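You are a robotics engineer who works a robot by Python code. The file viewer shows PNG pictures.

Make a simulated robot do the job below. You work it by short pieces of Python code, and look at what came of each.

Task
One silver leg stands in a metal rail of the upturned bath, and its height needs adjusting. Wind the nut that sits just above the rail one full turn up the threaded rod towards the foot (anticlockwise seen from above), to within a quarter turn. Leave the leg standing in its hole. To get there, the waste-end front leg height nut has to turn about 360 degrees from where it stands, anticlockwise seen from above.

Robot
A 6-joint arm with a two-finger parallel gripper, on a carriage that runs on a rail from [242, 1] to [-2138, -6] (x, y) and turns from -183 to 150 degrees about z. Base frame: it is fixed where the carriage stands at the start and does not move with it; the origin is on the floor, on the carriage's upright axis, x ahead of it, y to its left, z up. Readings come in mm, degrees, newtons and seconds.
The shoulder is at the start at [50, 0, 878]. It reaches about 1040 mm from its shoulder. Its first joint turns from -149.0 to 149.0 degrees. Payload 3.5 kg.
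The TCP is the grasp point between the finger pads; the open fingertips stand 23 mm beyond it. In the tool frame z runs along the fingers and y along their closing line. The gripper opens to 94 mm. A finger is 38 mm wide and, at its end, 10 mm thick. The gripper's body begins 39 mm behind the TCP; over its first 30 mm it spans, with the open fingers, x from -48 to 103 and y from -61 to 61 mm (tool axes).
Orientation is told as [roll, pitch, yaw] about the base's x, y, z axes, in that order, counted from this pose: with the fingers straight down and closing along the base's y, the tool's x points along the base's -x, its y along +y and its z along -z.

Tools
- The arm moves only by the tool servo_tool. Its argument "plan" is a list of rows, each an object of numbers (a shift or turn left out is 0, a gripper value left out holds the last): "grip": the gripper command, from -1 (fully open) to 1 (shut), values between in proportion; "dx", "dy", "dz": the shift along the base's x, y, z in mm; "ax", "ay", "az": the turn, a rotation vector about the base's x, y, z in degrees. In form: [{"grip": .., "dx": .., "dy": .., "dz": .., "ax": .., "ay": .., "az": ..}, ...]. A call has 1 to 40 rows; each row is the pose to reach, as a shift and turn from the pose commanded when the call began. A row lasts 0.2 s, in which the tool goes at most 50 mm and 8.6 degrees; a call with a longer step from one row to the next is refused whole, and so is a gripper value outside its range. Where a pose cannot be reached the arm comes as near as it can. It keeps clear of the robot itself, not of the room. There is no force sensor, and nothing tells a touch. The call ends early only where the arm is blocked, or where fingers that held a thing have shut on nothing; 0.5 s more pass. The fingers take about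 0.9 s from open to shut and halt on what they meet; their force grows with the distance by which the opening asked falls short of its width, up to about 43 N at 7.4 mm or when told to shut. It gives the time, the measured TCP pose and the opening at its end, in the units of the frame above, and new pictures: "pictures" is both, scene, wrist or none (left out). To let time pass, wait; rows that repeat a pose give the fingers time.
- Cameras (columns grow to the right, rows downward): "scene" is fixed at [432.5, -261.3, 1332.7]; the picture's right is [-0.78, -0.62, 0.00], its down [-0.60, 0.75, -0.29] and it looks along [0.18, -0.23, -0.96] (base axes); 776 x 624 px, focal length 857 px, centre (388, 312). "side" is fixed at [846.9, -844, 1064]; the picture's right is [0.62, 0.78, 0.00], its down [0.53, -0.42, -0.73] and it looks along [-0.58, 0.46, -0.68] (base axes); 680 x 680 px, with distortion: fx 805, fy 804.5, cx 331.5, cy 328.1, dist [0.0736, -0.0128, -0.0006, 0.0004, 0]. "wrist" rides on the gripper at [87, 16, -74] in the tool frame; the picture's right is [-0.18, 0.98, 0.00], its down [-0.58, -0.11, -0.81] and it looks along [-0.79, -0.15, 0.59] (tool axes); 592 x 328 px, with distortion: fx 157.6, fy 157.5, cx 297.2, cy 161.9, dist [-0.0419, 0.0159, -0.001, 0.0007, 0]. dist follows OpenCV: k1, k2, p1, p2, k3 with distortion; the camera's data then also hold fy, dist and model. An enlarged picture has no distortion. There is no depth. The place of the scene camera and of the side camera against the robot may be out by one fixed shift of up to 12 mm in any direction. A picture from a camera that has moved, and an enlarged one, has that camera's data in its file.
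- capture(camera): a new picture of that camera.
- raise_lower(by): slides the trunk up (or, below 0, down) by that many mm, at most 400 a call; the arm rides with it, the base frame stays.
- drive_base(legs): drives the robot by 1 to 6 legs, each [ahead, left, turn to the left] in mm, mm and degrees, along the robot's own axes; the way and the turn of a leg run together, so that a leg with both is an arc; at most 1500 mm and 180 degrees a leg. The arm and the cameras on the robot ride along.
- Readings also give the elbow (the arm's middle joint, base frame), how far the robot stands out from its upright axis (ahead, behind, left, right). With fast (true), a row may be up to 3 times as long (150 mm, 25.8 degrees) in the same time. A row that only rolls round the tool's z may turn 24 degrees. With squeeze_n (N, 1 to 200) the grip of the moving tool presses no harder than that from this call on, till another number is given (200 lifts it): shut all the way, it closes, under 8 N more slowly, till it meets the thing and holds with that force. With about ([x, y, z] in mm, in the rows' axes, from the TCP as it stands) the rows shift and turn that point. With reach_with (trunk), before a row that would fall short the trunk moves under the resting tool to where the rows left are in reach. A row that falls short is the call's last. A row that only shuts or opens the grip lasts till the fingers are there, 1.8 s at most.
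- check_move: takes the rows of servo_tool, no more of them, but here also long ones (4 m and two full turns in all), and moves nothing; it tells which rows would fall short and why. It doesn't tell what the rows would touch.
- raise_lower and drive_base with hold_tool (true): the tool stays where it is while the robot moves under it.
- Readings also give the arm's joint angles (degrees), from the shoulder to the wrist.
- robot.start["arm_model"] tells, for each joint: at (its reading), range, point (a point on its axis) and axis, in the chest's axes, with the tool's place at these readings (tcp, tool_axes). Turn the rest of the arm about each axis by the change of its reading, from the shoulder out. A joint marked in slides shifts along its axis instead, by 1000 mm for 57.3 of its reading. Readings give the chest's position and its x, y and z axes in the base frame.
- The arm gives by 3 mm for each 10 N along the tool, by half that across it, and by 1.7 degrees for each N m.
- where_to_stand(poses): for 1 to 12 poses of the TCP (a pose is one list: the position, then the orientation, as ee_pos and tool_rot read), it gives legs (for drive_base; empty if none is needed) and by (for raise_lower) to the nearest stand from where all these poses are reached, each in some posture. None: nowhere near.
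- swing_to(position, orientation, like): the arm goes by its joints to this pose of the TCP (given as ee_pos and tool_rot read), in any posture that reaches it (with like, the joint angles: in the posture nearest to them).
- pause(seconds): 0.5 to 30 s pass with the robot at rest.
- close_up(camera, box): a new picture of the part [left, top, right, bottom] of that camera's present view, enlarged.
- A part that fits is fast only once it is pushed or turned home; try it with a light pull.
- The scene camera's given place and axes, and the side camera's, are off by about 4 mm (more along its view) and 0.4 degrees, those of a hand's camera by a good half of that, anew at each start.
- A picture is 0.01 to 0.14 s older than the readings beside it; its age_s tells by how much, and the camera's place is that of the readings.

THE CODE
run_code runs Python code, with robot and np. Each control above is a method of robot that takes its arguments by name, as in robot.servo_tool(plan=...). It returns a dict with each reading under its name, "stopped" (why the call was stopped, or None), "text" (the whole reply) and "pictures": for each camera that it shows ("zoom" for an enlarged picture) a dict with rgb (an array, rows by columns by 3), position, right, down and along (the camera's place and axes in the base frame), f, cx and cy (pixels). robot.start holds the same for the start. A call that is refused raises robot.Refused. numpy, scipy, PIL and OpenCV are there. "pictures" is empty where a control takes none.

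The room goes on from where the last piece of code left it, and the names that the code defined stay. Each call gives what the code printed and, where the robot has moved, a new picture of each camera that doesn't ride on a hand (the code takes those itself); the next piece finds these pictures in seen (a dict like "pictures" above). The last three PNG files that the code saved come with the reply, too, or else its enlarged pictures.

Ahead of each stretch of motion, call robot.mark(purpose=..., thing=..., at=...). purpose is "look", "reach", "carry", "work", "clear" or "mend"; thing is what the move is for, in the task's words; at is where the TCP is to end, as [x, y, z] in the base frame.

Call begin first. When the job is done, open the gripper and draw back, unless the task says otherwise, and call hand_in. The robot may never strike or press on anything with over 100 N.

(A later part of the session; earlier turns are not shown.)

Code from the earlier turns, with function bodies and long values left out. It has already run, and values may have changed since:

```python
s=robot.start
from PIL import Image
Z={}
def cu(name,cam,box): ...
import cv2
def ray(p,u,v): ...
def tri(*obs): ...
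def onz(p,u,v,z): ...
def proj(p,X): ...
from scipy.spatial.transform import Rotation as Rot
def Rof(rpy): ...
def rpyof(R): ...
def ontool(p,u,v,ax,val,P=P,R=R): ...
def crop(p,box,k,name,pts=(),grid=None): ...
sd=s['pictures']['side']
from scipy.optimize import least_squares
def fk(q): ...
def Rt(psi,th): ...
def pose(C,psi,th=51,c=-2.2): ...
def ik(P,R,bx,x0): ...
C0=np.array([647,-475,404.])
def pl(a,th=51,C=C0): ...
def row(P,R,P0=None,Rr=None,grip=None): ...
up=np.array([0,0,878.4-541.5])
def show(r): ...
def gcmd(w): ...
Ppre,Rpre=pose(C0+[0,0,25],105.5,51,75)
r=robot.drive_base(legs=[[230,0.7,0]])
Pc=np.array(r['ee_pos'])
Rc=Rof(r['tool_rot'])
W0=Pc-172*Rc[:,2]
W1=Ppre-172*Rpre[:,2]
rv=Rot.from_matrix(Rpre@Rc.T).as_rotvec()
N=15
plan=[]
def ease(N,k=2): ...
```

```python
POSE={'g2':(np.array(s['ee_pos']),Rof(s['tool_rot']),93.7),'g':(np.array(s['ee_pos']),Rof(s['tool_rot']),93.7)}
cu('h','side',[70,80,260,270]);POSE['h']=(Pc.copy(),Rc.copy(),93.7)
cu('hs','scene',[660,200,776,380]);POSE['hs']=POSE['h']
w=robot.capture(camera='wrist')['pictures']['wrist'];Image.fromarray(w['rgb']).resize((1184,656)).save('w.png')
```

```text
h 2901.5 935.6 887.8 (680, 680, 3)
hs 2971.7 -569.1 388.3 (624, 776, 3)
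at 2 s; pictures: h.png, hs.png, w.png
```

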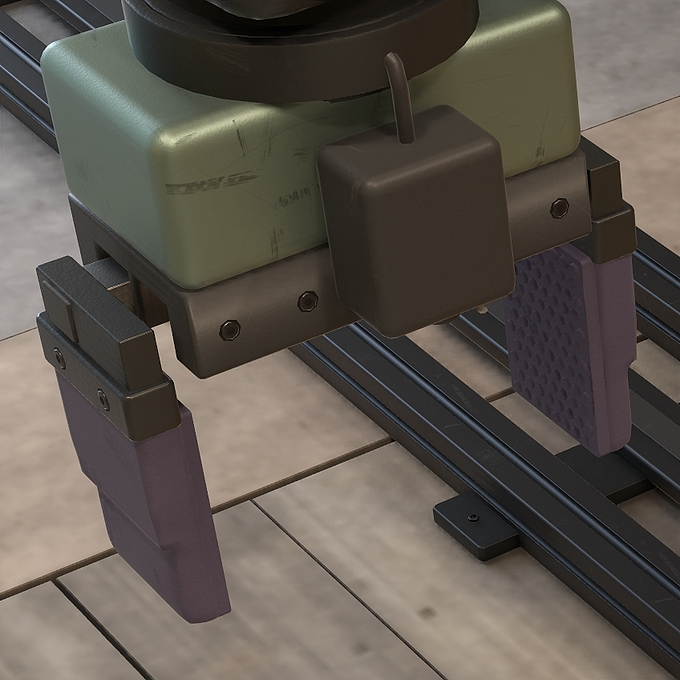

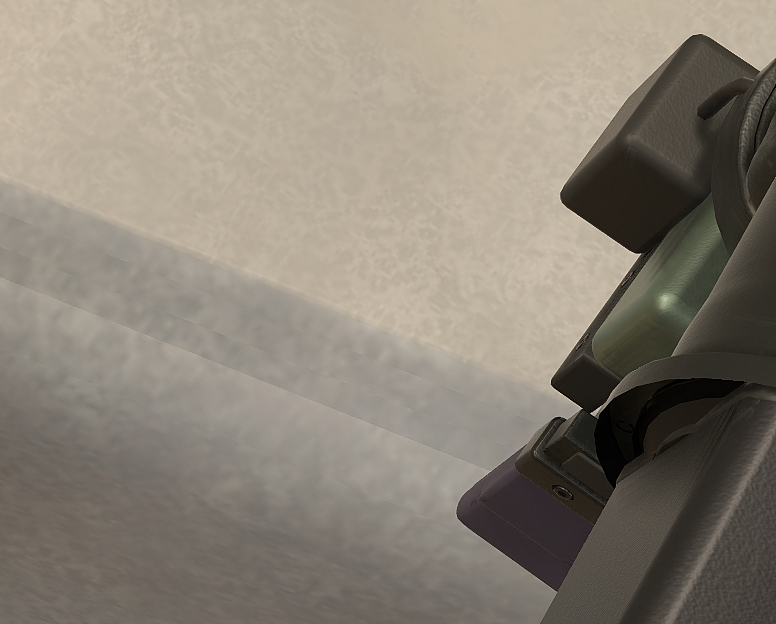

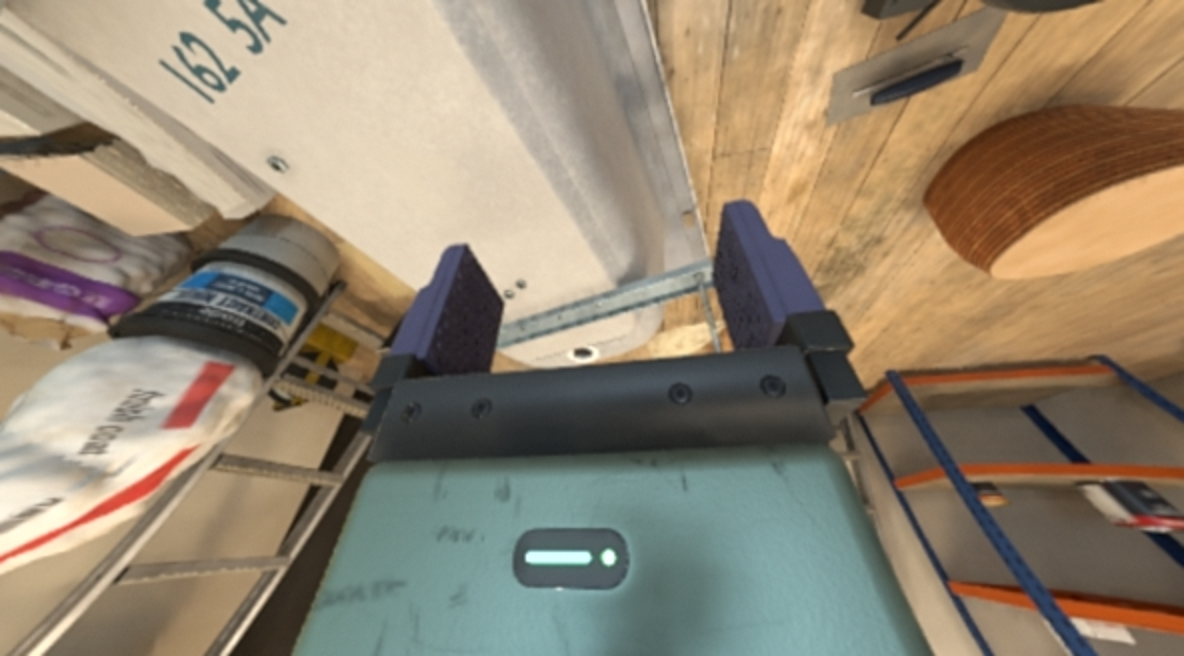

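```python
WP=[(w,Pc.copy(),Rc.copy())]
r=robot.servo_tool(plan=plan,pictures='wrist');show(r)
def upd(r):
    global Pc,Rc,Wd
    Pc=np.array(r['ee_pos']);Rc=Rof(r['tool_rot']);Wd=r['grip_width']
upd(r);w=r['pictures']['wrist'];WP.append((w,Pc.copy(),Rc.copy()));Image.fromarray(w['rgb']).resize((1184,656)).save('w.png')
print(Ppre,rpyof(Rpre))
```

```text
clock: 5.9
ee_pos: [627.2, -398.2, 770.7]
tool_rot: [-0.2, -51.0, -74.5]
grip_width: 40.8
joint angles: [41.0, 0.0, 0.3, 0.3, -34.5, -49.7, 46.5]
elbow: [512.5, -206.4, 878.8]
joints allow a turn about the tool's z of: [120.0, -210.0]
trunk travel left (down, up): [-403.0, 567.0]
robot x, y, heading: [230.5, -0.5, 0.3]
stands out: [439.0, 2578.0, 232.0, 435.0]
chest position: [230.8, 0.3, 879.6]
chest axes: [[1.0, 0.0, 0.0], [0.0, 1.0, 0.0], [0.0, 0.0, 1.0]] | stopped: None
[ 625.38 -397.03  458.24] [  0.  -51.  -74.5]
at 6 s; pictures: scene, side, w.png
```

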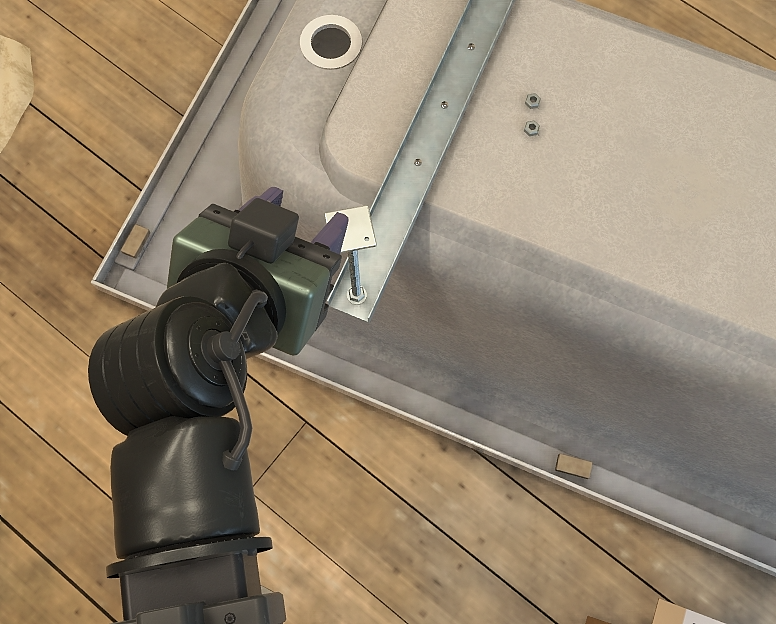

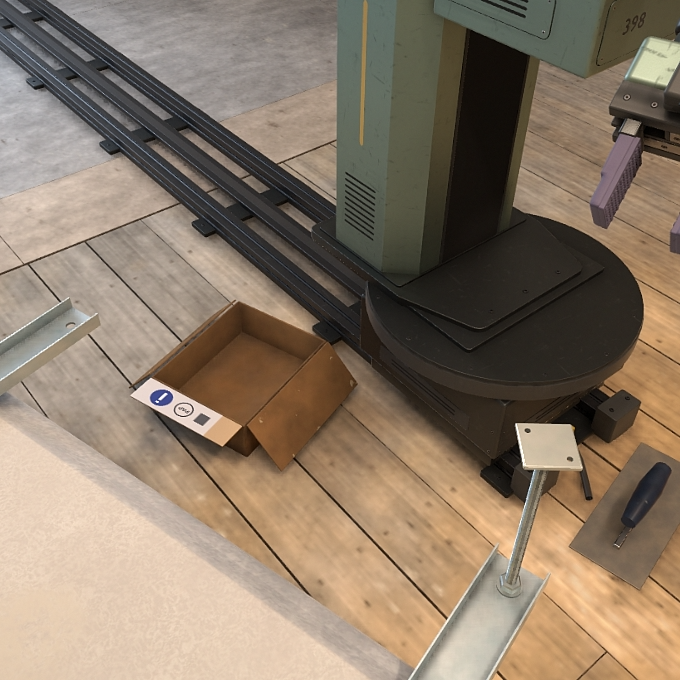

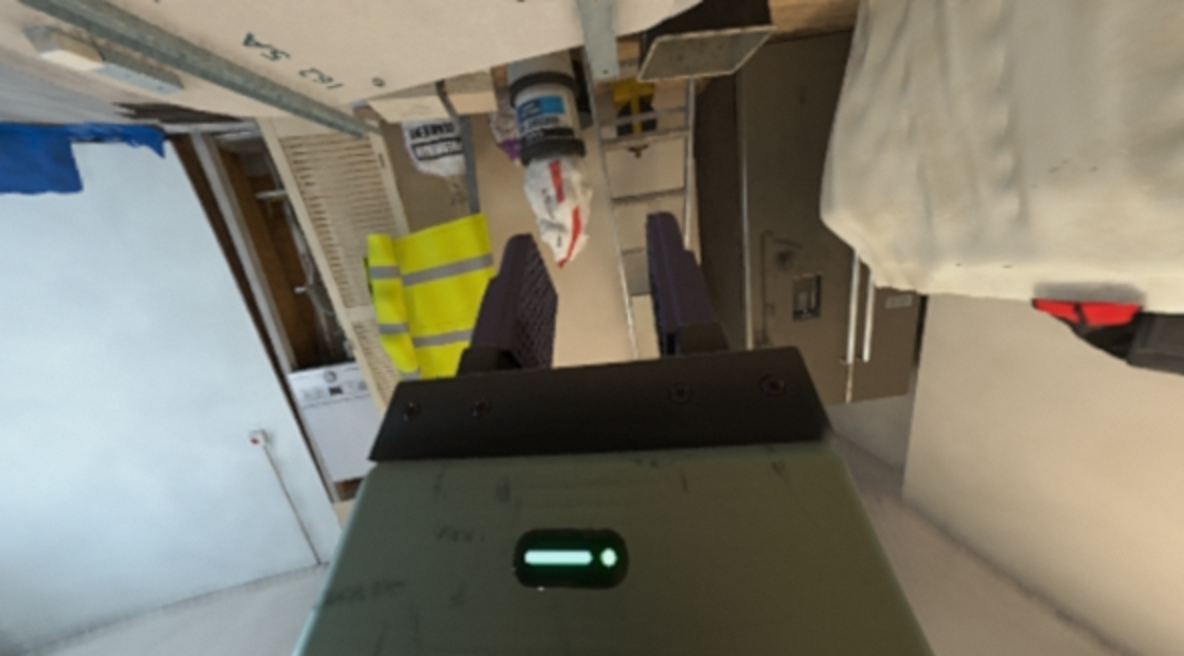

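```python
def fing_edges(Wd):
    E=[]
    for sg in (1,-1):
        y0=sg*Wd/2;y1=sg*(Wd/2+10);y2=sg*(Wd/2+13)
        for x in (-19,19):
            pts=[(x,y0,-25),(x,y0,23),(x,y1,23),(x,y1,2),(x,y2,1),(x,y2,-25)];E+=list(zip(pts[:-1],pts[1:]))
        E+=[((-19,y,z),(19,y,z)) for y,z in ((y0,23),(y1,23),(y2,1))]
    return E
def overlay(p,P,R,Wd,name,shift=(0,0,0),k=1,extra=()):
    im=cv2.resize(p['rgb'],None,fx=k,fy=k,interpolation=cv2.INTER_CUBIC).copy()
    L=[(P+R@np.array(a)+shift,P+R@np.array(b)+shift,(255,255,0)) for a,b in fing_edges(Wd)]+[(a,b,(255,0,0)) for a,b in extra]
    for a,b,c in L:
        A,B=[tuple((((proj(p,x)+.5)*k-.5)*16).round().astype(int).tolist()) for x in (a,b)];cv2.line(im,A,B,c,1,cv2.LINE_AA,4)
    Image.fromarray(im).save(name+'.png')
cu('i','side',[570,130,680,260]);cu('j','scene',[225,170,365,270]);POSE['i']=POSE['j']=(Pc.copy(),Rc.copy(),Wd)
overlay(Z['h'],*POSE['h'],'h');overlay(Z['i'],*POSE['i'],'i');overlay(Z['j'],*POSE['j'],'j')
```

```text
i 4246.2 -1170.7 1033.9 (680, 680, 3)
j 4751.4 903.5 821.9 (624, 776, 3)
at 6 s; pictures: h.png, i.png, j.png
```

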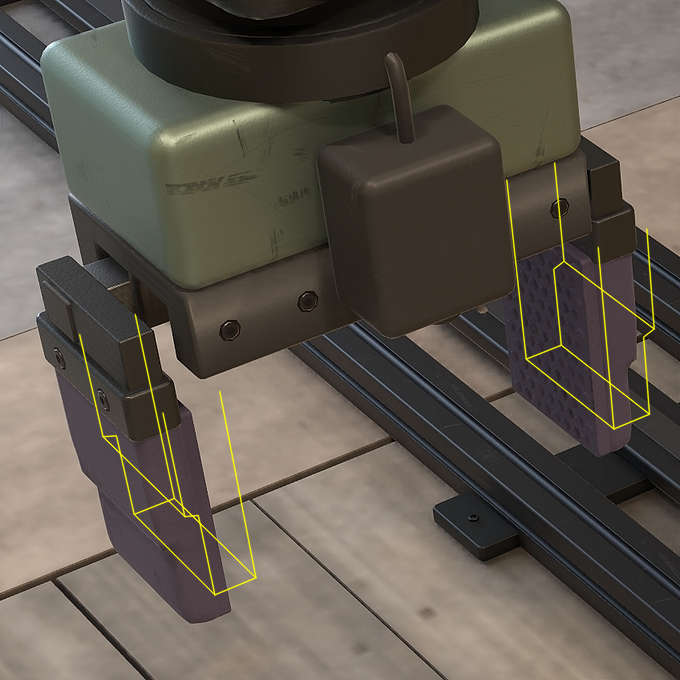

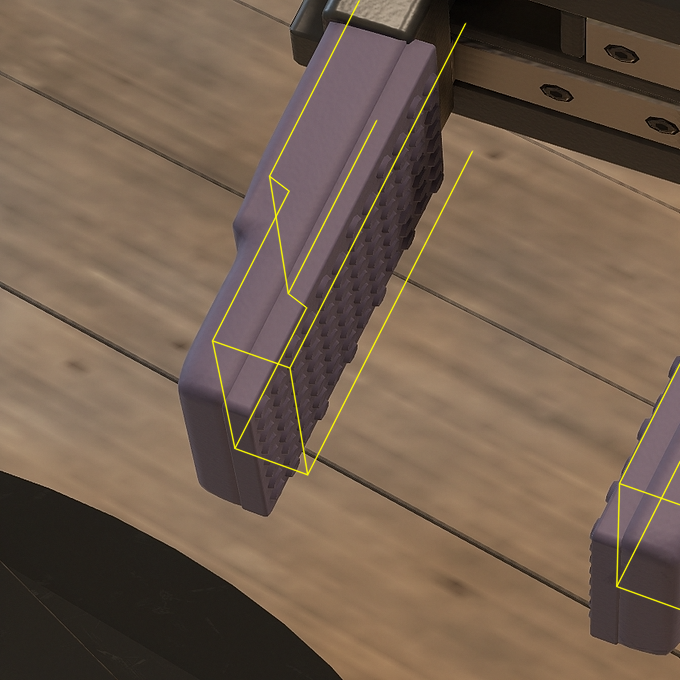

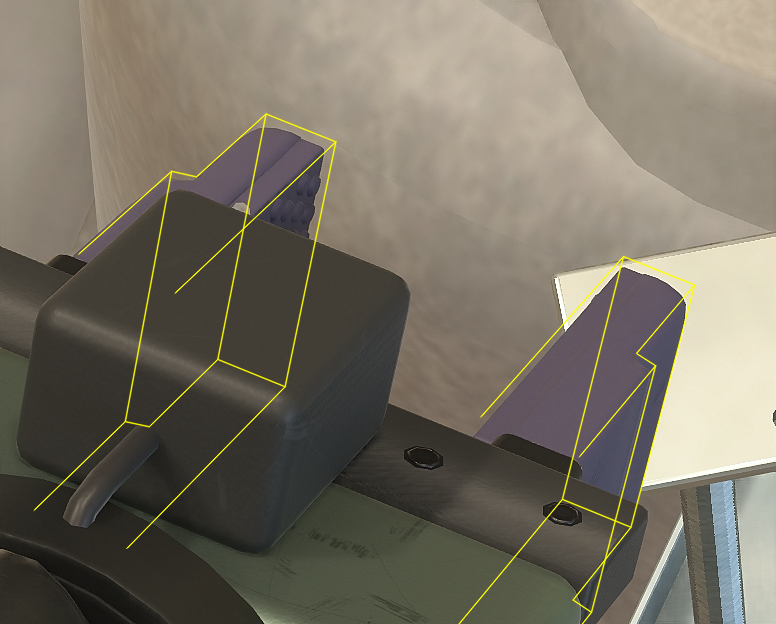

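```python
r=robot.raise_lower(by=-308);show(r);upd(r)
w=robot.capture(camera='wrist')['pictures']['wrist'];WP.append((w,Pc.copy(),Rc.copy()));Image.fromarray(w['rgb']).resize((1184,656)).save('w.png')
cu('k','wrist',[235,70,355,140]);POSE['k']=(Pc.copy(),Rc.copy(),Wd)
```

```text
clock: 9.8
ee_pos: [627.0, -397.4, 461.8]
tool_rot: [-0.2, -51.1, -74.5]
grip_width: 40.8
joint angles: [41.0, 0.0, 0.3, 0.3, -34.4, -49.7, 46.5]
elbow: [514.3, -206.2, 571.4]
trunk travel left (down, up): [-95.0, 875.0]
robot x, y, heading: [230.5, -0.5, 0.3]
stands out: [439.0, 2578.0, 232.0, 436.0]
chest position: [229.3, -0.6, 570.1]
chest axes: [[1.0, 0.0, 0.0], [0.0, 1.0, 0.0], [0.0, 0.0, 1.0]] | stopped: None
k 723.0 306.5 428.6 (328, 592, 3)
at 10 s; pictures: scene, side, w.png, k.png
```

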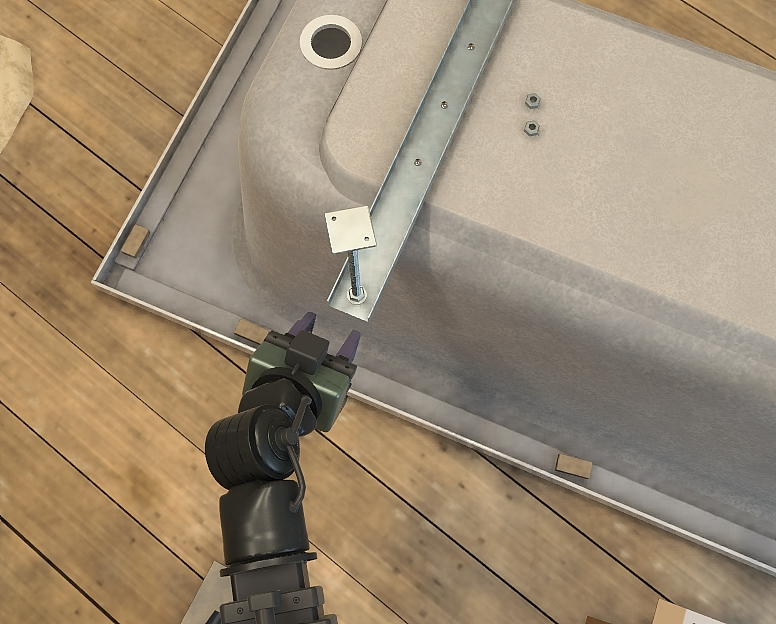

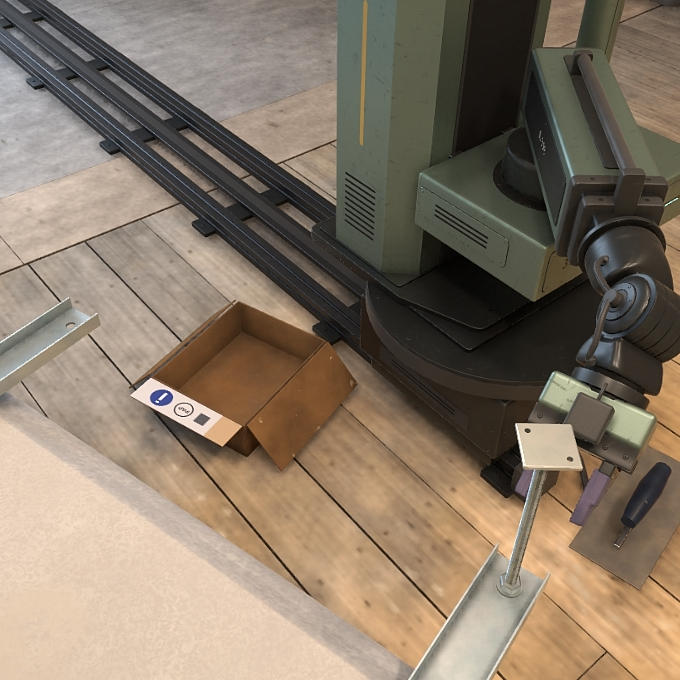

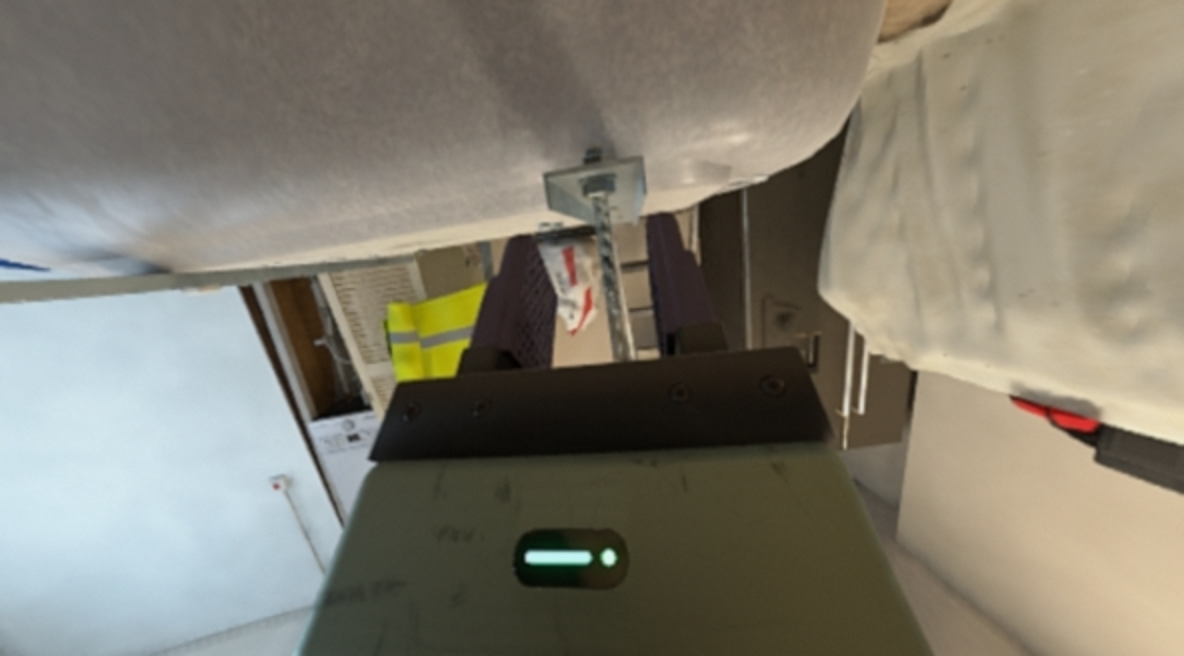

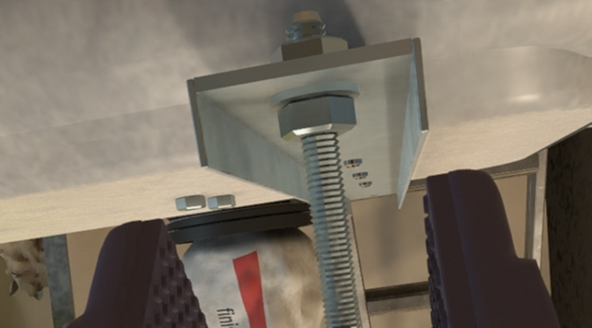

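```python
cu('l','side',[505,400,645,535]);cu('m','scene',[260,280,390,385]);POSE['l']=POSE['m']=POSE['k']
cu('k','wrist',[250,70,350,130]);crop(Z['k'],(0,0,592,328),2,'k',grid=20)
```

```text
l 3970.9 -849.1 -342.6 (680, 680, 3)
m 5094.3 762.4 190.2 (624, 776, 3)
k 844.4 280.8 499.4 (328, 592, 3)
at 10 s; pictures: l.png, m.png, k.png
```

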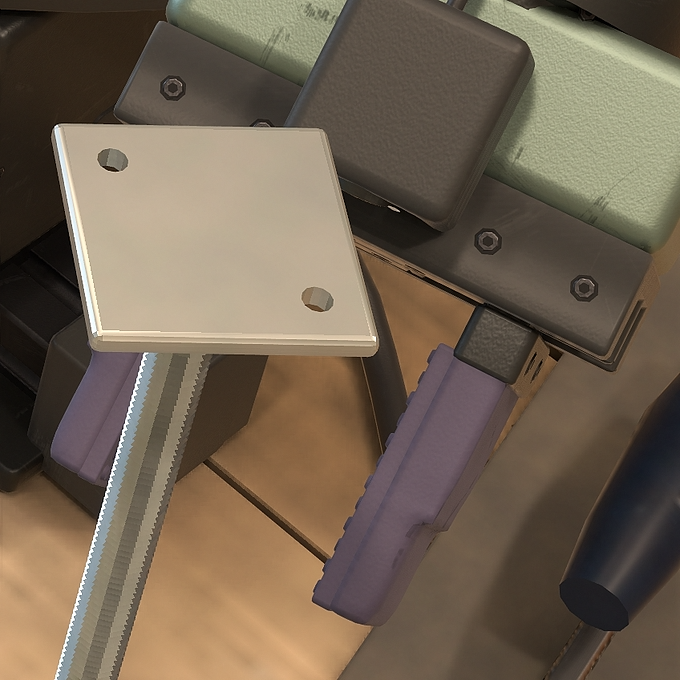

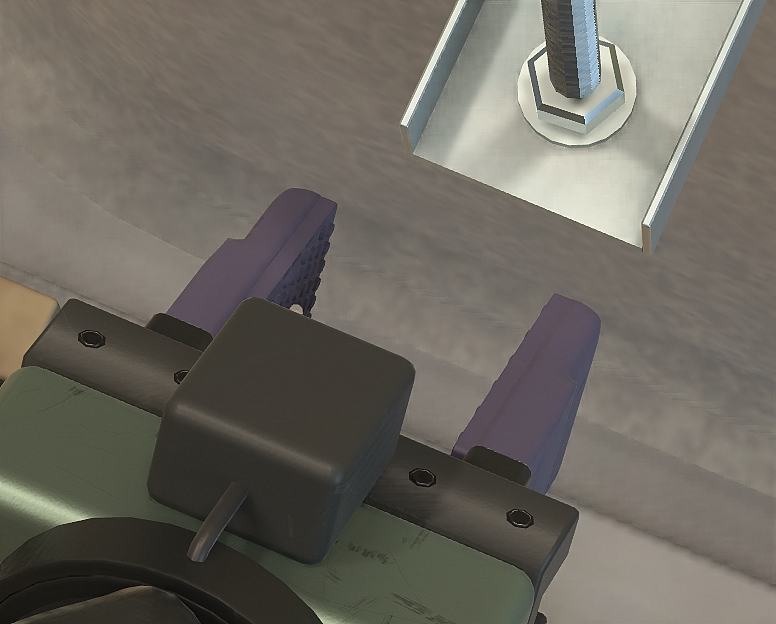

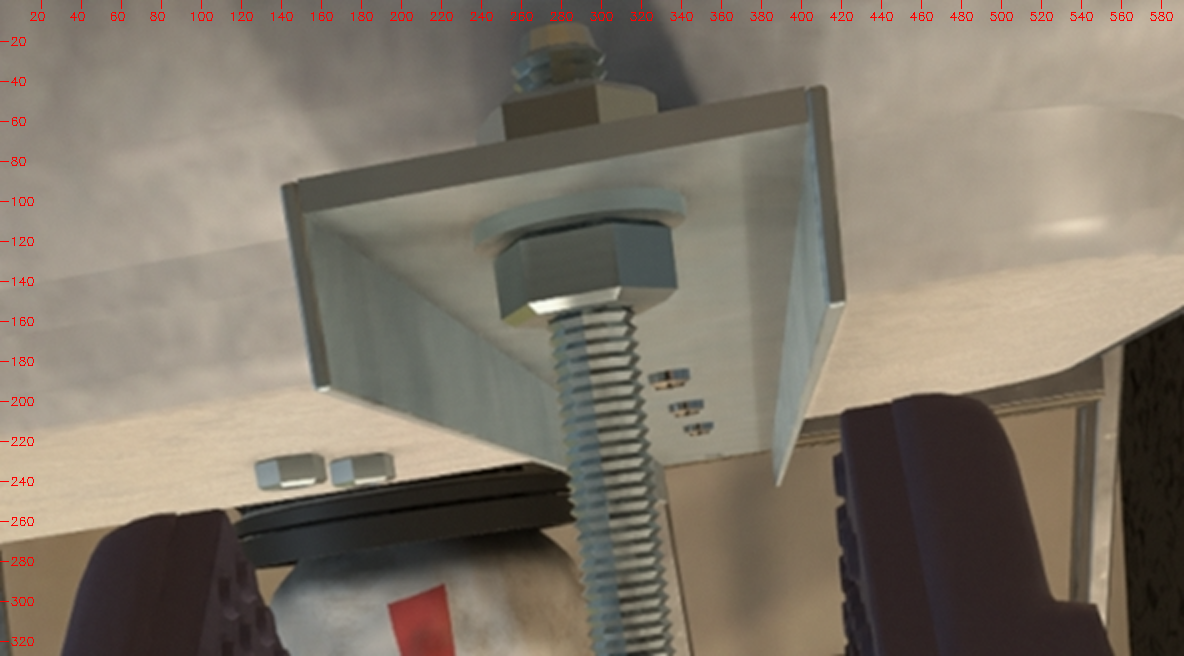

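```python
POSE['gw']=POSE['g']
CAM=dict(a='scene',z1='scene',m='scene',j='scene',hs='scene',S='scene',z2='side',b='side',g='side',g2='side',h='side',i='side',l='side',k='wrist',gw='wrist')
Z['S']=s['pictures']['scene']
PID=dict(g=0,g2=0,gw=0,h=1,hs=1,i=2,j=2,k=3,l=3,m=3)
OBS=[]
def ob(n,f,u,v,sig=1.2): OBS.append((n,f,u,v,sig))
for n,sx,L in (('h',-1,[(-2,230,329),(-1,307,300),(2,559,208)]),('g',-1,[(-2,25,278),(-1,113,254),(2,399,174)]),('l',-1,[(-2,173,88),(1,487,241),(2,584,288)]),
   ('m',-1,[(2,91,339),(-1,422,477),(-2,520,518)]),('j',-1,[(-1,423,457),(-2,562,513)]),('hs',-1,[(2,581,344),(1,627,279)]),('gw',1,[(-2,85,257),(-1,156,252),(1,356,237),(2,450,230)])):
    for k,u,v in L: ob(n,('screw',sx,k),u,v)
for n,L in dict(g2=[(-1,1,382,633),(1,1,240,521)],h=[(-1,1,601,456),(1,1,512,386),(-1,-1,230,610)],i=[(-1,-1,251,415),(1,-1,268,516),(-1,1,591,537),(1,1,590,636)],
   m=[(-1,1,337,204),(-1,-1,555,293)],j=[(-1,1,324,149),(-1,-1,622,267)],k=[(1,1,419,205),(1,-1,113,254)],gw=[(1,1,401,47),(-1,1,388,122),(1,-1,141,88),(-1,-1,180,149)]).items():
    for a,b,u,v in L: ob(n,('tip',a,b),u,v,2.5)
for f,L in dict(wA=[('a',93,375),('z2',553,293),('k',418,151)],wB=[('a',518,550),('z2',239,114),('k',160,194)],fB=[('a',511,592),('z2',233,177),('k',151,105)],
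   h1=[('z1',221,109),('b',452,334)],h2=[('z1',373,203),('b',216,174)],s1=[('k',334,190),('S',417.5,162)],s2=[('k',343,205),('S',444,104.5)],s3=[('k',349,215),('S',471,46.5)]).items():
    for n,u,v in L: ob(n,('w',f),u,v,1.5)
for ang,lv,L in ((1,1,[('a',327,347),('k',310,143),('z2',367,316)]),(2,1,[('a',410,373),('k',264,150)]),(0,1,[('a',311,263),('z2',377,377),('k',338,142)]),(3,1,[('a',478,317),('z2',249,314),('k',250,158)]),
   (4,1,[('a',461,234),('z2',258,376)]),(5,1,[('z2',323,408)]),(1,0,[('k',307,111),('a',328,364)]),(2,0,[('k',261,118),('a',411,391)]),(5,0,[('z2',317,430)]),(4,0,[('z2',253,398)]),(0,0,[('z2',371,400)])):
    for n,u,v in L: ob(n,('nut',ang,lv),u,v)
def solveBA(verbose=True):
    npose=max(PID.values())+1
    V=dict(shift=np.zeros(3),scene=np.zeros(6),side=np.zeros(6),wrist=np.zeros(6),screw=np.array([21,25,44,-45.]),e=np.array([.7]),nut=np.array([650,-476,411,6,20.5,9.8]),
      wA=np.array([668,-446,418.]),wB=np.array([619,-460,418.]),fB=np.array([620,-460,402.]),h1=np.array([668,-474,602.]),h2=np.array([631,-478,602.]),s1=np.array([690,-640,404.]),s2=np.array([710,-710,404.]),s3=np.array([730,-780,404.]))
    for i in range(npose):V['p%d'%i]=np.zeros(6)
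    keys=list(V);x0=np.concatenate([V[k] for k in keys]);idx=np.cumsum([len(V[k]) for k in keys])[:-1]
    un=lambda x:dict(zip(keys,np.split(x,idx)))
    rv=lambda a:Rot.from_rotvec(a,degrees=True).as_matrix()
    def tp(V,n):
        P,R,W=POSE[n];d=V['p%d'%PID[n]];return P+d[:3],rv(d[3:])@R,W
    w0=s['pictures']['wrist'];P0,Rr0,_=POSE['g']
    wpos=Rr0.T@(w0['position']-P0);wax=Rr0.T@np.c_[w0['right'],w0['down'],w0['along']]
    def cam(V,n,c=None,p=None,PR=None):
        c=c or CAM[n];p=dict(p or Z[n]);d=V[c]
        if c=='wrist':
            P,R=PR or tp(V,n)[:2];p['position']=P+R@(wpos+d[:3]);A=R@rv(d[3:])@wax
        else:
            p['position']=p['position']+d[:3]+V['shift'];A=rv(d[3:])@np.c_[p['right'],p['down'],p['along']]
        p['right'],p['down'],p['along']=A.T;return p
    def res(x):
        V=un(x);cs={n:cam(V,n) for n in CAM};out=[]
        for n,f,u,v,sg in OBS:
            if f[0]=='screw':
                P,R,W=tp(V,n);q=V['screw'];X=P+R@[f[1]*q[0],np.sign(f[2])*q[abs(f[2])],q[3]]
            elif f[0]=='tip':
                P,R,W=tp(V,n);X=P+R@[f[1]*18.7,f[2]*(W/2+V['e'][0]),22.7]
            elif f[0]=='w':X=V[f[1]]
            else:
                q=V['nut'];a=np.radians(q[4]+60*f[1]);X=q[:3]+[q[5]*np.cos(a),q[5]*np.sin(a),-q[3]*(1-f[2])]
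            out+=list((proj(cs[n],X)-[u,v])/sg)
        out+=list(V['shift']/7)
        for c,k in (('scene',1),('side',1),('wrist',.6)): out+=list(V[c]/k/[3.5,3.5,3.5,.3,.3,.3])
        for i in range(npose): out+=list(V['p%d'%i]/[.5,.5,.5,.1,.1,.1])
        out+=[(V['wA'][2]-V['wB'][2])/.1,(V['s1'][2]-V['s3'][2])/.2,(V['s1'][2]-V['s2'][2])/.2]
        return np.array(out)
    so=least_squares(res,x0,loss='soft_l1',f_scale=1.5);V=un(so.x);sg=un(np.sqrt(np.diag(np.linalg.inv(so.jac.T@so.jac))))
    if verbose:
        for k in keys:print(k,V[k],'+-',sg[k])
        rr=res(so.x)[:2*len(OBS)].reshape(-1,2);print('rms',np.sqrt((rr**2).mean()))
        for o,q in zip(OBS,rr):
            if abs(q).max()>2:print(o,q)
    return V,cam,tp
V,camf,tpf=solveBA()
```

```text
shift [-0.38  3.36  4.82] +- [2.45 2.52 2.83]
scene [-0.31 -0.12  3.27 -0.1   0.16 -0.16] +- [2.43 2.55 2.81 0.1  0.08 0.08]
side [ 0.21  0.94 -1.77  0.2   0.16 -0.1 ] +- [2.42 2.57 2.78 0.1  0.08 0.08]
wrist [ 0.91 -0.14 -1.9  -0.02  0.   -0.01] +- [0.34 0.24 0.29 0.09 0.14 0.14]
screw [ 26.38  21.6   39.42 -48.42] +- [0.28 0.11 0.1  0.24]
e [0.99] +- [0.11]
nut [ 648.08 -477.4   413.2     6.1    20.1     9.76] +- [0.47 0.53 0.56 0.16 0.27 0.05]
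wA [ 665.87 -447.96  420.06] +- [0.49 0.55 0.55]
wB [ 617.43 -461.3   420.06] +- [0.46 0.53 0.55]
fB [ 618.42 -460.64  403.93] +- [0.47 0.55 0.6 ]
h1 [ 666.45 -476.11  602.38] +- [0.42 0.47 0.51]
h2 [ 629.79 -479.39  602.27] +- [0.4  0.45 0.49]
s1 [ 696.35 -653.62  406.21] +- [1.03 2.16 1.15]
s2 [ 719.05 -735.92  406.22] +- [1.2  2.26 1.15]
s3 [ 742.74 -822.61  406.21] +- [1.39 2.43 1.17]
p0 [ 0.05 -0.1  -0.02  0.01 -0.08 -0.04] +- [0.48 0.43 0.42 0.09 0.11 0.1 ]
p1 [ 0.16  0.16  0.01  0.01 -0.   -0.01] +- [0.42 0.34 0.35 0.09 0.1  0.09]
p2 [0.01 0.39 0.08 0.01 0.01 0.  ] +- [0.37 0.44 0.41 0.09 0.09 0.09]
p3 [-0.22 -0.49 -0.09  0.01  0.02  0.03] +- [0.41 0.48 0.46 0.09 0.08 0.08]
rms 0.4615531556044435
at 10 s; pictures: none, as the robot has not moved
```

```python
for n,uv in (('m',(330,328)),('m',(297,305)),('l',(400,203)),('l',(394,211)),('j',(290,228)),('j',(241,202))):
    P,R,_=tpf(V,n);print(n,[ontool(camf(V,n),*uv,0,x,P,R) for x in (-60,-55,-48,-40)])
P,R,_=tpf(V,'hs')
for uv in ((562,195),(695,36),(630,138),(640,252)): print('hs',[ontool(camf(V,'hs'),*uv,1,y,P,R) for y in (16,-16)])
P,R,_=tpf(V,'h')
for uv in ((365,190),(385,335),(322,150),(335,295)): print('h',ontool(camf(V,'h'),*uv,1,-16,P,R))
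NX,NY=648.1,-477.4
def pw(psi,th,c,H):
    R=Rt(psi,th);P,_=pose([NX,NY,0],psi,th,c);P[2]=H+172*R[2,2];return P,R
CP=np.array([626.9,-397.9,461.9]);CR=Rof([-0.1,-51.05,-74.5]);H=CP[2]-172*CR[2,2];print('H',H)
plan=[];T=ease(16);tgt=[]
for t in T:
    tt=min(1,t/0.7);c=75+(-2.2-75)*(1-(1-tt)**2);psi=105.5+(20.2-105.5)*t
    tgt.append(pw(psi,51,c,H));plan.append(row(*tgt[-1],CP,CR,grip=gcmd(40 if t<.6 else 26)))
print(robot.check_move(plan=plan)['text'])
```

```text
m [array([-60.  ,  -3.41, -63.09]), array([-55.  ,  -1.93, -56.83]), array([-48.  ,   0.14, -48.07]), array([-40.  ,   2.5 , -38.06])]
m [array([-60.  ,   3.37, -60.87]), array([-55.  ,   4.92, -54.6 ]), array([-48.  ,   7.08, -45.8 ]), array([-40.  ,   9.55, -35.76])]
l [array([-60.  ,   9.37, -45.7 ]), array([-55.  ,   8.79, -45.99]), array([-48.  ,   7.96, -46.41]), array([-40.  ,   7.02, -46.88])]
l [array([-60.  ,   9.08, -44.01]), array([-55.  ,   8.49, -44.29]), array([-48.  ,   7.67, -44.69]), array([-40.  ,   6.72, -45.14])]
j [array([-60.  ,  -6.4 , -67.06]), array([-55.  ,  -3.64, -58.84]), array([-48.  ,   0.22, -47.31]), array([-40.  ,   4.64, -34.15])]
j [array([-60.  ,   0.15, -65.8 ]), array([-55.  ,   3.03, -57.55]), array([-48.  ,   7.07, -45.99]), array([-40.  ,  11.68, -32.79])]
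hs [array([-47.44,  16.  , -52.13]), array([-42.66, -16.  ,   6.09])]
hs [array([ -51.36,   16.  , -128.68]), array([-46.96, -16.  , -78.11])]
hs [array([-46.18,  16.  , -86.13]), array([-41.26, -16.  , -31.32])]
hs [array([-27.82,  16.  , -50.97]), array([-21.07, -16.  ,   7.36])]
h [-48.24 -16.   -81.11]
h [-47.85 -16.   -48.53]
h [-32.04 -16.   -82.77]
h [-27.73 -16.   -48.21]
H 570.0262530737043
every row is in reach
at 10 s; pictures: scene, side
```

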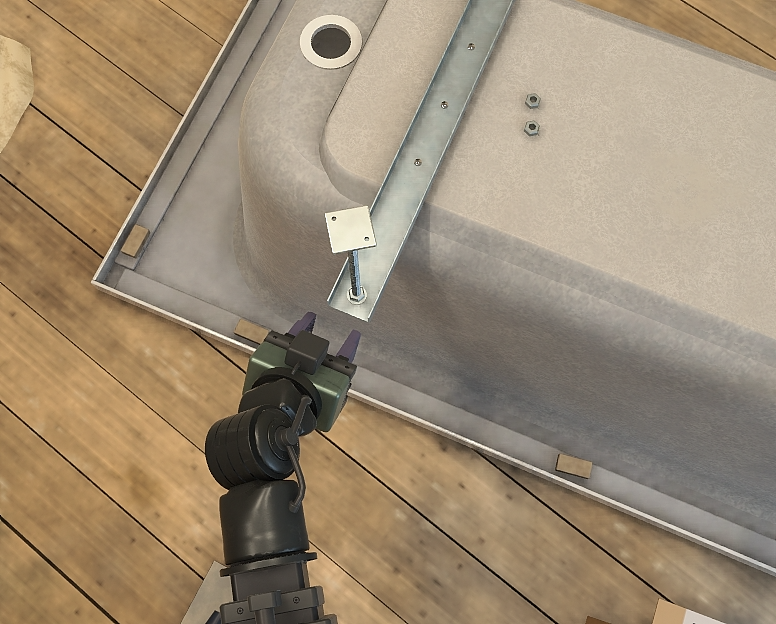

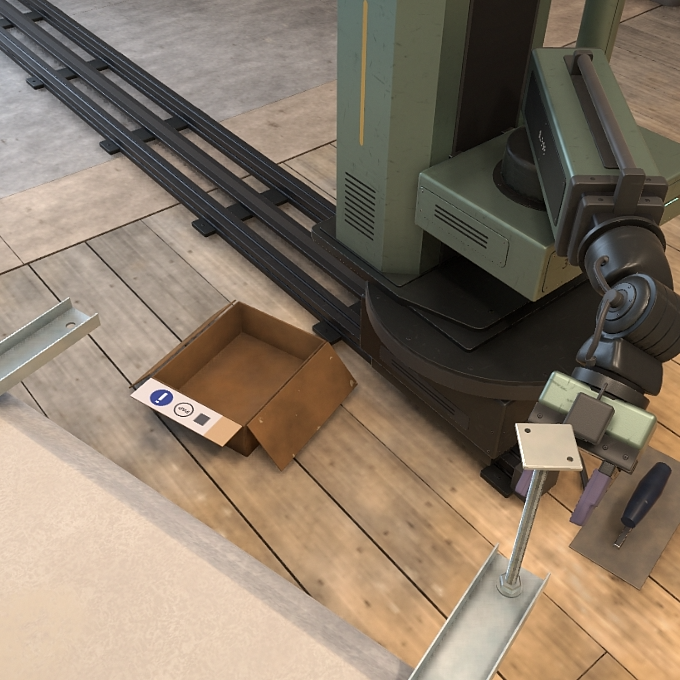

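```python
TH,CC=52,-2.4
def go(poses,grips=None,check=True,**kw):
    global CP,CR
    plan=[row(P,R,CP,CR,None if grips is None else grips[i]) for i,(P,R) in enumerate(poses)]
    if check:
        t=robot.check_move(plan=plan)['text']
        if 'every row' not in t: print(t);return None
    r=robot.servo_tool(plan=plan,**kw);show(r);upd(r);CP,CR=poses[-1]
    print('aim',CP,rpyof(CR),'err',Pc-CP,Rot.from_matrix(Rc@CR.T).as_rotvec(degrees=True));return r
tgt=[];gr=[]
for t in T:
    tt=min(1,t/0.9);c=75+(CC-75)*(1-(1-tt)**2);psi=105.5+(20.2-105.5)*t
    tgt.append(pw(psi,51+t,c,H));gr.append(gcmd(40 if t<.75 else 25))
robot.mark(purpose='reach',thing='height nut',at=pose([NX,NY,408.2],20.2,TH,CC)[0].round(1).tolist())
r=go(tgt,gr)
cu('n','side',[470,490,610,630]);cu('o','scene',[270,235,390,335]);cu('p','wrist',[240,70,360,140]);POSE['n']=POSE['o']=POSE['p']=(Pc.copy(),Rc.copy(),Wd)
```

```text
clock: 13.2
ee_pos: [651.5, -476.2, 462.3]
tool_rot: [-0.1, -51.9, -159.5]
grip_width: 24.9
joint angles: [40.8, 0.0, 7.4, 7.4, -48.2, -112.3, 108.7]
elbow: [703.4, -362.6, 569.1]
joints allow a turn about the tool's z of: [60.0, -100.0]
trunk travel left (down, up): [-95.0, 875.0]
robot x, y, heading: [230.5, -0.5, 0.3]
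stands out: [610.0, 2578.0, 232.0, 517.0]
chest position: [229.3, -0.6, 570.6]
chest axes: [[1.0, 0.0, 0.0], [0.0, 1.0, 0.0], [0.0, 0.0, 1.0]] | stopped: None
aim [ 651.88 -476.01  464.13] [   0.   -52.  -159.8] err [-0.38 -0.19 -1.83] [ 0.09 -0.07  0.22]
n 3951.9 -672.0 -786.8 (680, 680, 3)
o 5349.0 749.9 480.5 (624, 776, 3)
p 724.2 283.2 428.8 (328, 592, 3)
at 13 s; pictures: scene, side, n.png, o.png, p.png
```

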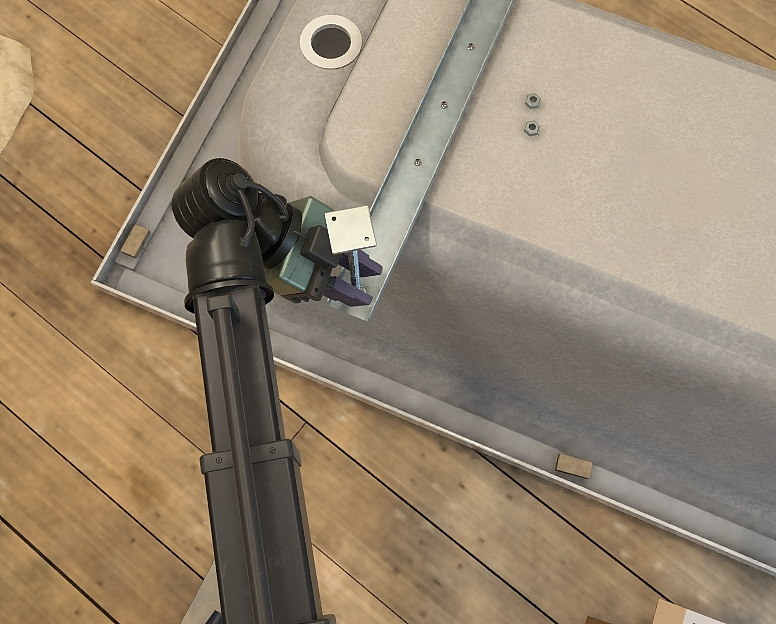

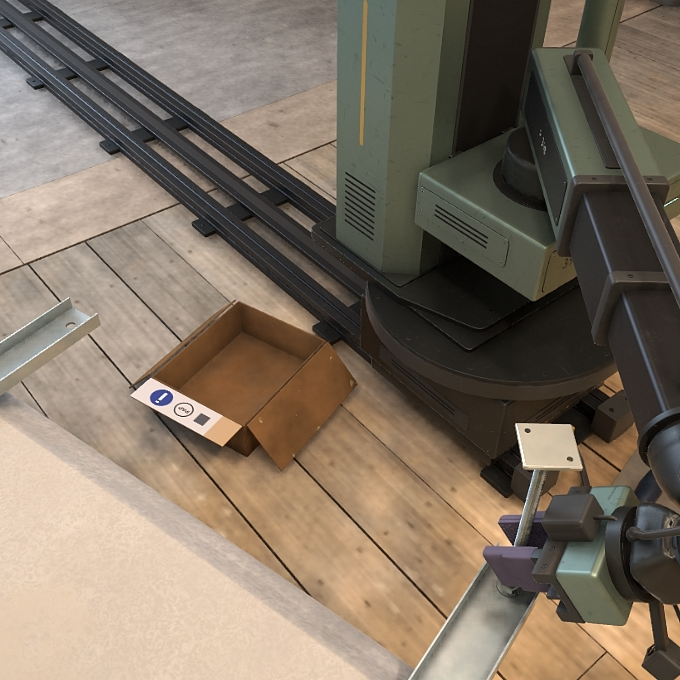

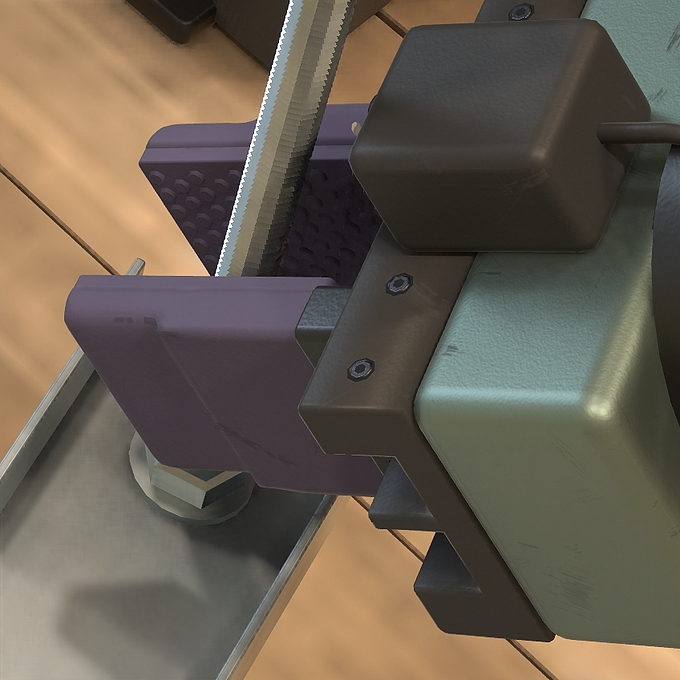

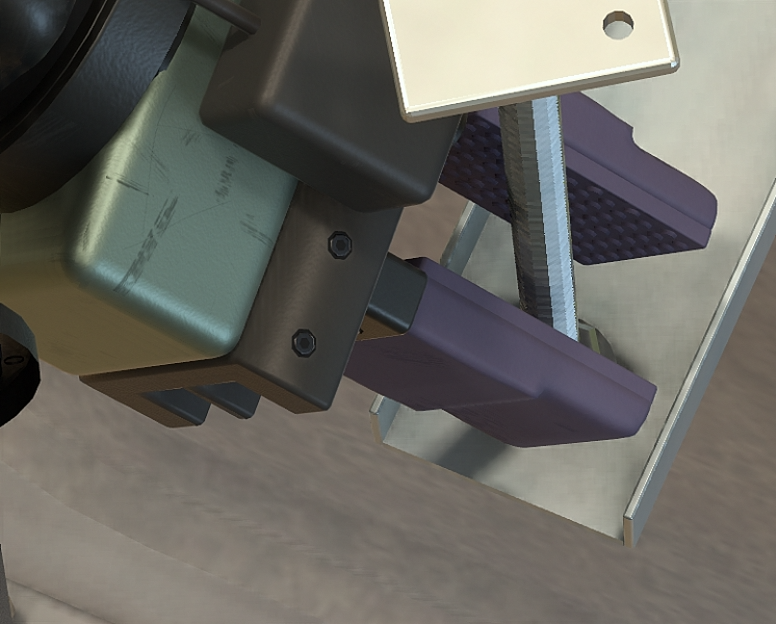

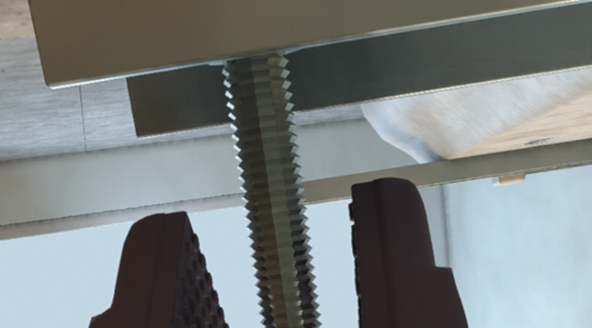

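```python
CAM.update(n='side',o='scene',p='wrist');PID.update(n=4,o=4,p=4)
for n,k,u,v in (('n',2,360,369),('n',1,399,283),('n',-1,521,12),('o',-1,340,244),('o',-2,303,342)): ob(n,('screw',-1,k),u,v)
for n,a,b,u,v in (('n',-1,-1,139,163),('n',-1,1,80,276),('o',-1,1,706,248),('o',1,1,582,265),('o',-1,-1,657,387),('p',1,1,351,185),('p',1,-1,186,211)): ob(n,('tip',a,b),u,v,2.5)
ob('p',('w','wA'),50,87,2);ob('p',('w','wB'),137,136,2);ob('o',('w','h2'),618,24);ob('o',('w','wB'),628,516,1.5)
V,camf,tpf=solveBA()
P,R,_=tpf(V,'n');print(P,rpyof(R),'corner',P+R@[19,0,23],'aim corner',CP+CR@[19,0,23])
```

```text
shift [-0.29  2.98  4.88] +- [2.43 2.47 2.79]
scene [ 0.16  0.01  3.12 -0.11  0.2  -0.17] +- [2.41 2.5  2.77 0.09 0.07 0.07]
side [-0.23  0.71 -1.65  0.17  0.16 -0.17] +- [2.4  2.51 2.74 0.09 0.07 0.07]
wrist [ 1.29 -0.11 -2.11 -0.03 -0.09  0.  ] +- [0.32 0.23 0.28 0.09 0.13 0.14]
screw [ 26.66  21.67  39.44 -48.72] +- [0.23 0.1  0.09 0.22]
e [0.99] +- [0.09]
nut [ 647.99 -477.83  412.72    6.12   20.02    9.76] +- [0.36 0.5  0.66 0.16 0.27 0.05]
wA [ 665.81 -448.41  419.62] +- [0.39 0.51 0.64]
wB [ 617.37 -461.69  419.61] +- [0.36 0.5  0.64]
fB [ 618.33 -461.05  403.43] +- [0.38 0.52 0.7 ]
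h1 [ 666.41 -476.5   602.09] +- [0.36 0.45 0.53]
h2 [ 629.76 -479.81  602.07] +- [0.31 0.39 0.46]
s1 [ 696.11 -653.72  406.32] +- [0.95 2.11 1.13]
s2 [ 718.79 -736.11  406.33] +- [1.11 2.2  1.14]
s3 [ 742.43 -822.83  406.33] +- [1.29 2.34 1.15]
p0 [ 0.03 -0.06 -0.01  0.02 -0.07 -0.04] +- [0.48 0.41 0.42 0.09 0.11 0.1 ]
p1 [ 0.   -0.04 -0.05  0.01 -0.   -0.02] +- [0.41 0.32 0.35 0.09 0.1  0.1 ]
p2 [ 0.08  0.12 -0.07  0.    0.02 -0.  ] +- [0.35 0.39 0.41 0.09 0.09 0.09]
p3 [-0.22 -0.96 -0.73 -0.03  0.04  0.  ] +- [0.33 0.47 0.59 0.09 0.08 0.08]
p4 [0.09 0.82 1.21 0.   0.   0.05] +- [0.32 0.45 0.58 0.08 0.09 0.09]
rms 5.033499545601572
('n', ('screw', -1, -1), 521, 12, 1.2) [-27.57  63.35]
[ 651.59 -475.38  463.51] [  -0.1   -51.9  -159.45] corner [ 645.61 -477.58  434.36] aim corner [ 645.85 -478.23  435.  ]
at 13 s; pictures: none, as the robot has not moved
```

```python
OBS[:]=[o if not(o[0]=='n' and o[2]==521) else ('n',('screw',-1,-2),521,12,1.2) for o in OBS]
V,camf,tpf=solveBA()
P,R,_=tpf(V,'n');K=P+R@[19,0,23];print(P,rpyof(R),'corner',K,'aim corner',CP+CR@[19,0,23],'rel nut',K-V['nut'][:3],'lateral',(K-V['nut'][:3])@R[:,1])
```

```text
shift [-0.29  3.02  4.94] +- [2.43 2.47 2.79]
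scene [ 0.17  0.05  3.13 -0.11  0.2  -0.18] +- [2.41 2.5  2.77 0.08 0.07 0.07]
side [-0.25  0.68 -1.65  0.17  0.16 -0.18] +- [2.4  2.51 2.74 0.09 0.07 0.07]
wrist [ 1.19 -0.14 -2.06 -0.03 -0.07 -0.01] +- [0.31 0.23 0.28 0.09 0.12 0.14]
screw [ 26.6   21.59  39.43 -48.65] +- [0.23 0.1  0.09 0.21]
e [0.99] +- [0.09]
nut [ 648.   -477.87  412.66    6.12   20.03    9.77] +- [0.36 0.49 0.64 0.16 0.27 0.05]
wA [ 665.83 -448.46  419.55] +- [0.39 0.5  0.63]
wB [ 617.38 -461.73  419.54] +- [0.36 0.49 0.63]
fB [ 618.33 -461.08  403.37] +- [0.38 0.51 0.69]
h1 [ 666.42 -476.53  602.07] +- [0.36 0.44 0.52]
h2 [ 629.76 -479.84  602.04] +- [0.31 0.39 0.46]
s1 [ 696.15 -653.9   406.08] +- [0.95 2.1  1.1 ]
s2 [ 718.83 -736.3   406.09] +- [1.11 2.19 1.11]
s3 [ 742.48 -823.04  406.09] +- [1.29 2.33 1.12]
p0 [ 0.05 -0.04  0.02  0.01 -0.08 -0.04] +- [0.48 0.41 0.42 0.09 0.11 0.1 ]
p1 [-0.01 -0.02 -0.04  0.01 -0.   -0.02] +- [0.41 0.32 0.34 0.09 0.1  0.1 ]
p2 [ 0.09  0.1  -0.09  0.01  0.02 -0.  ] +- [0.34 0.39 0.41 0.09 0.09 0.09]
p3 [-0.21 -0.94 -0.74 -0.02  0.04 -0.  ] +- [0.33 0.46 0.58 0.09 0.08 0.08]
p4 [0.08 0.75 1.08 0.   0.   0.07] +- [0.32 0.44 0.57 0.08 0.09 0.09]
rms 0.46319478992437035
[ 651.58 -475.45  463.38] [  -0.11  -51.9  -159.42] corner [ 645.6  -477.65  434.23] aim corner [ 645.85 -478.23  435.  ] rel nut [-2.4   0.21 21.57] lateral -1.0650629381008332
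at 13 s; pictures: none, as the robot has not moved
```

```python
r=robot.raise_lower(by=-26.6);show(r);upd(r);CP=CP+[0,0,-26.6];H-=26.6
cu('n2','side',[470,490,610,630]);cu('o2','scene',[270,235,390,335]);cu('p2','wrist',[240,70,360,140]);POSE['n2']=POSE['o2']=POSE['p2']=(Pc.copy(),Rc.copy(),Wd)
```

```text
clock: 14.2
ee_pos: [651.0, -475.3, 438.5]
tool_rot: [-0.2, -51.9, -159.4]
grip_width: 24.9
joint angles: [40.8, 0.0, 7.4, 7.4, -48.2, -112.3, 108.6]
elbow: [700.6, -365.6, 544.7]
trunk travel left (down, up): [-69.0, 901.0]
robot x, y, heading: [230.5, -0.5, 0.3]
stands out: [610.0, 2578.0, 232.0, 517.0]
chest position: [230.0, 1.0, 544.5]
chest axes: [[1.0, 0.0, 0.0], [0.0, 1.0, 0.0], [0.0, 0.0, 1.0]] | stopped: None
n2 3951.9 -672.0 -786.8 (680, 680, 3)
o2 5349.0 749.9 480.5 (624, 776, 3)
p2 724.2 283.2 428.8 (328, 592, 3)
at 14 s; pictures: scene, side, n2.png, o2.png, p2.png
```

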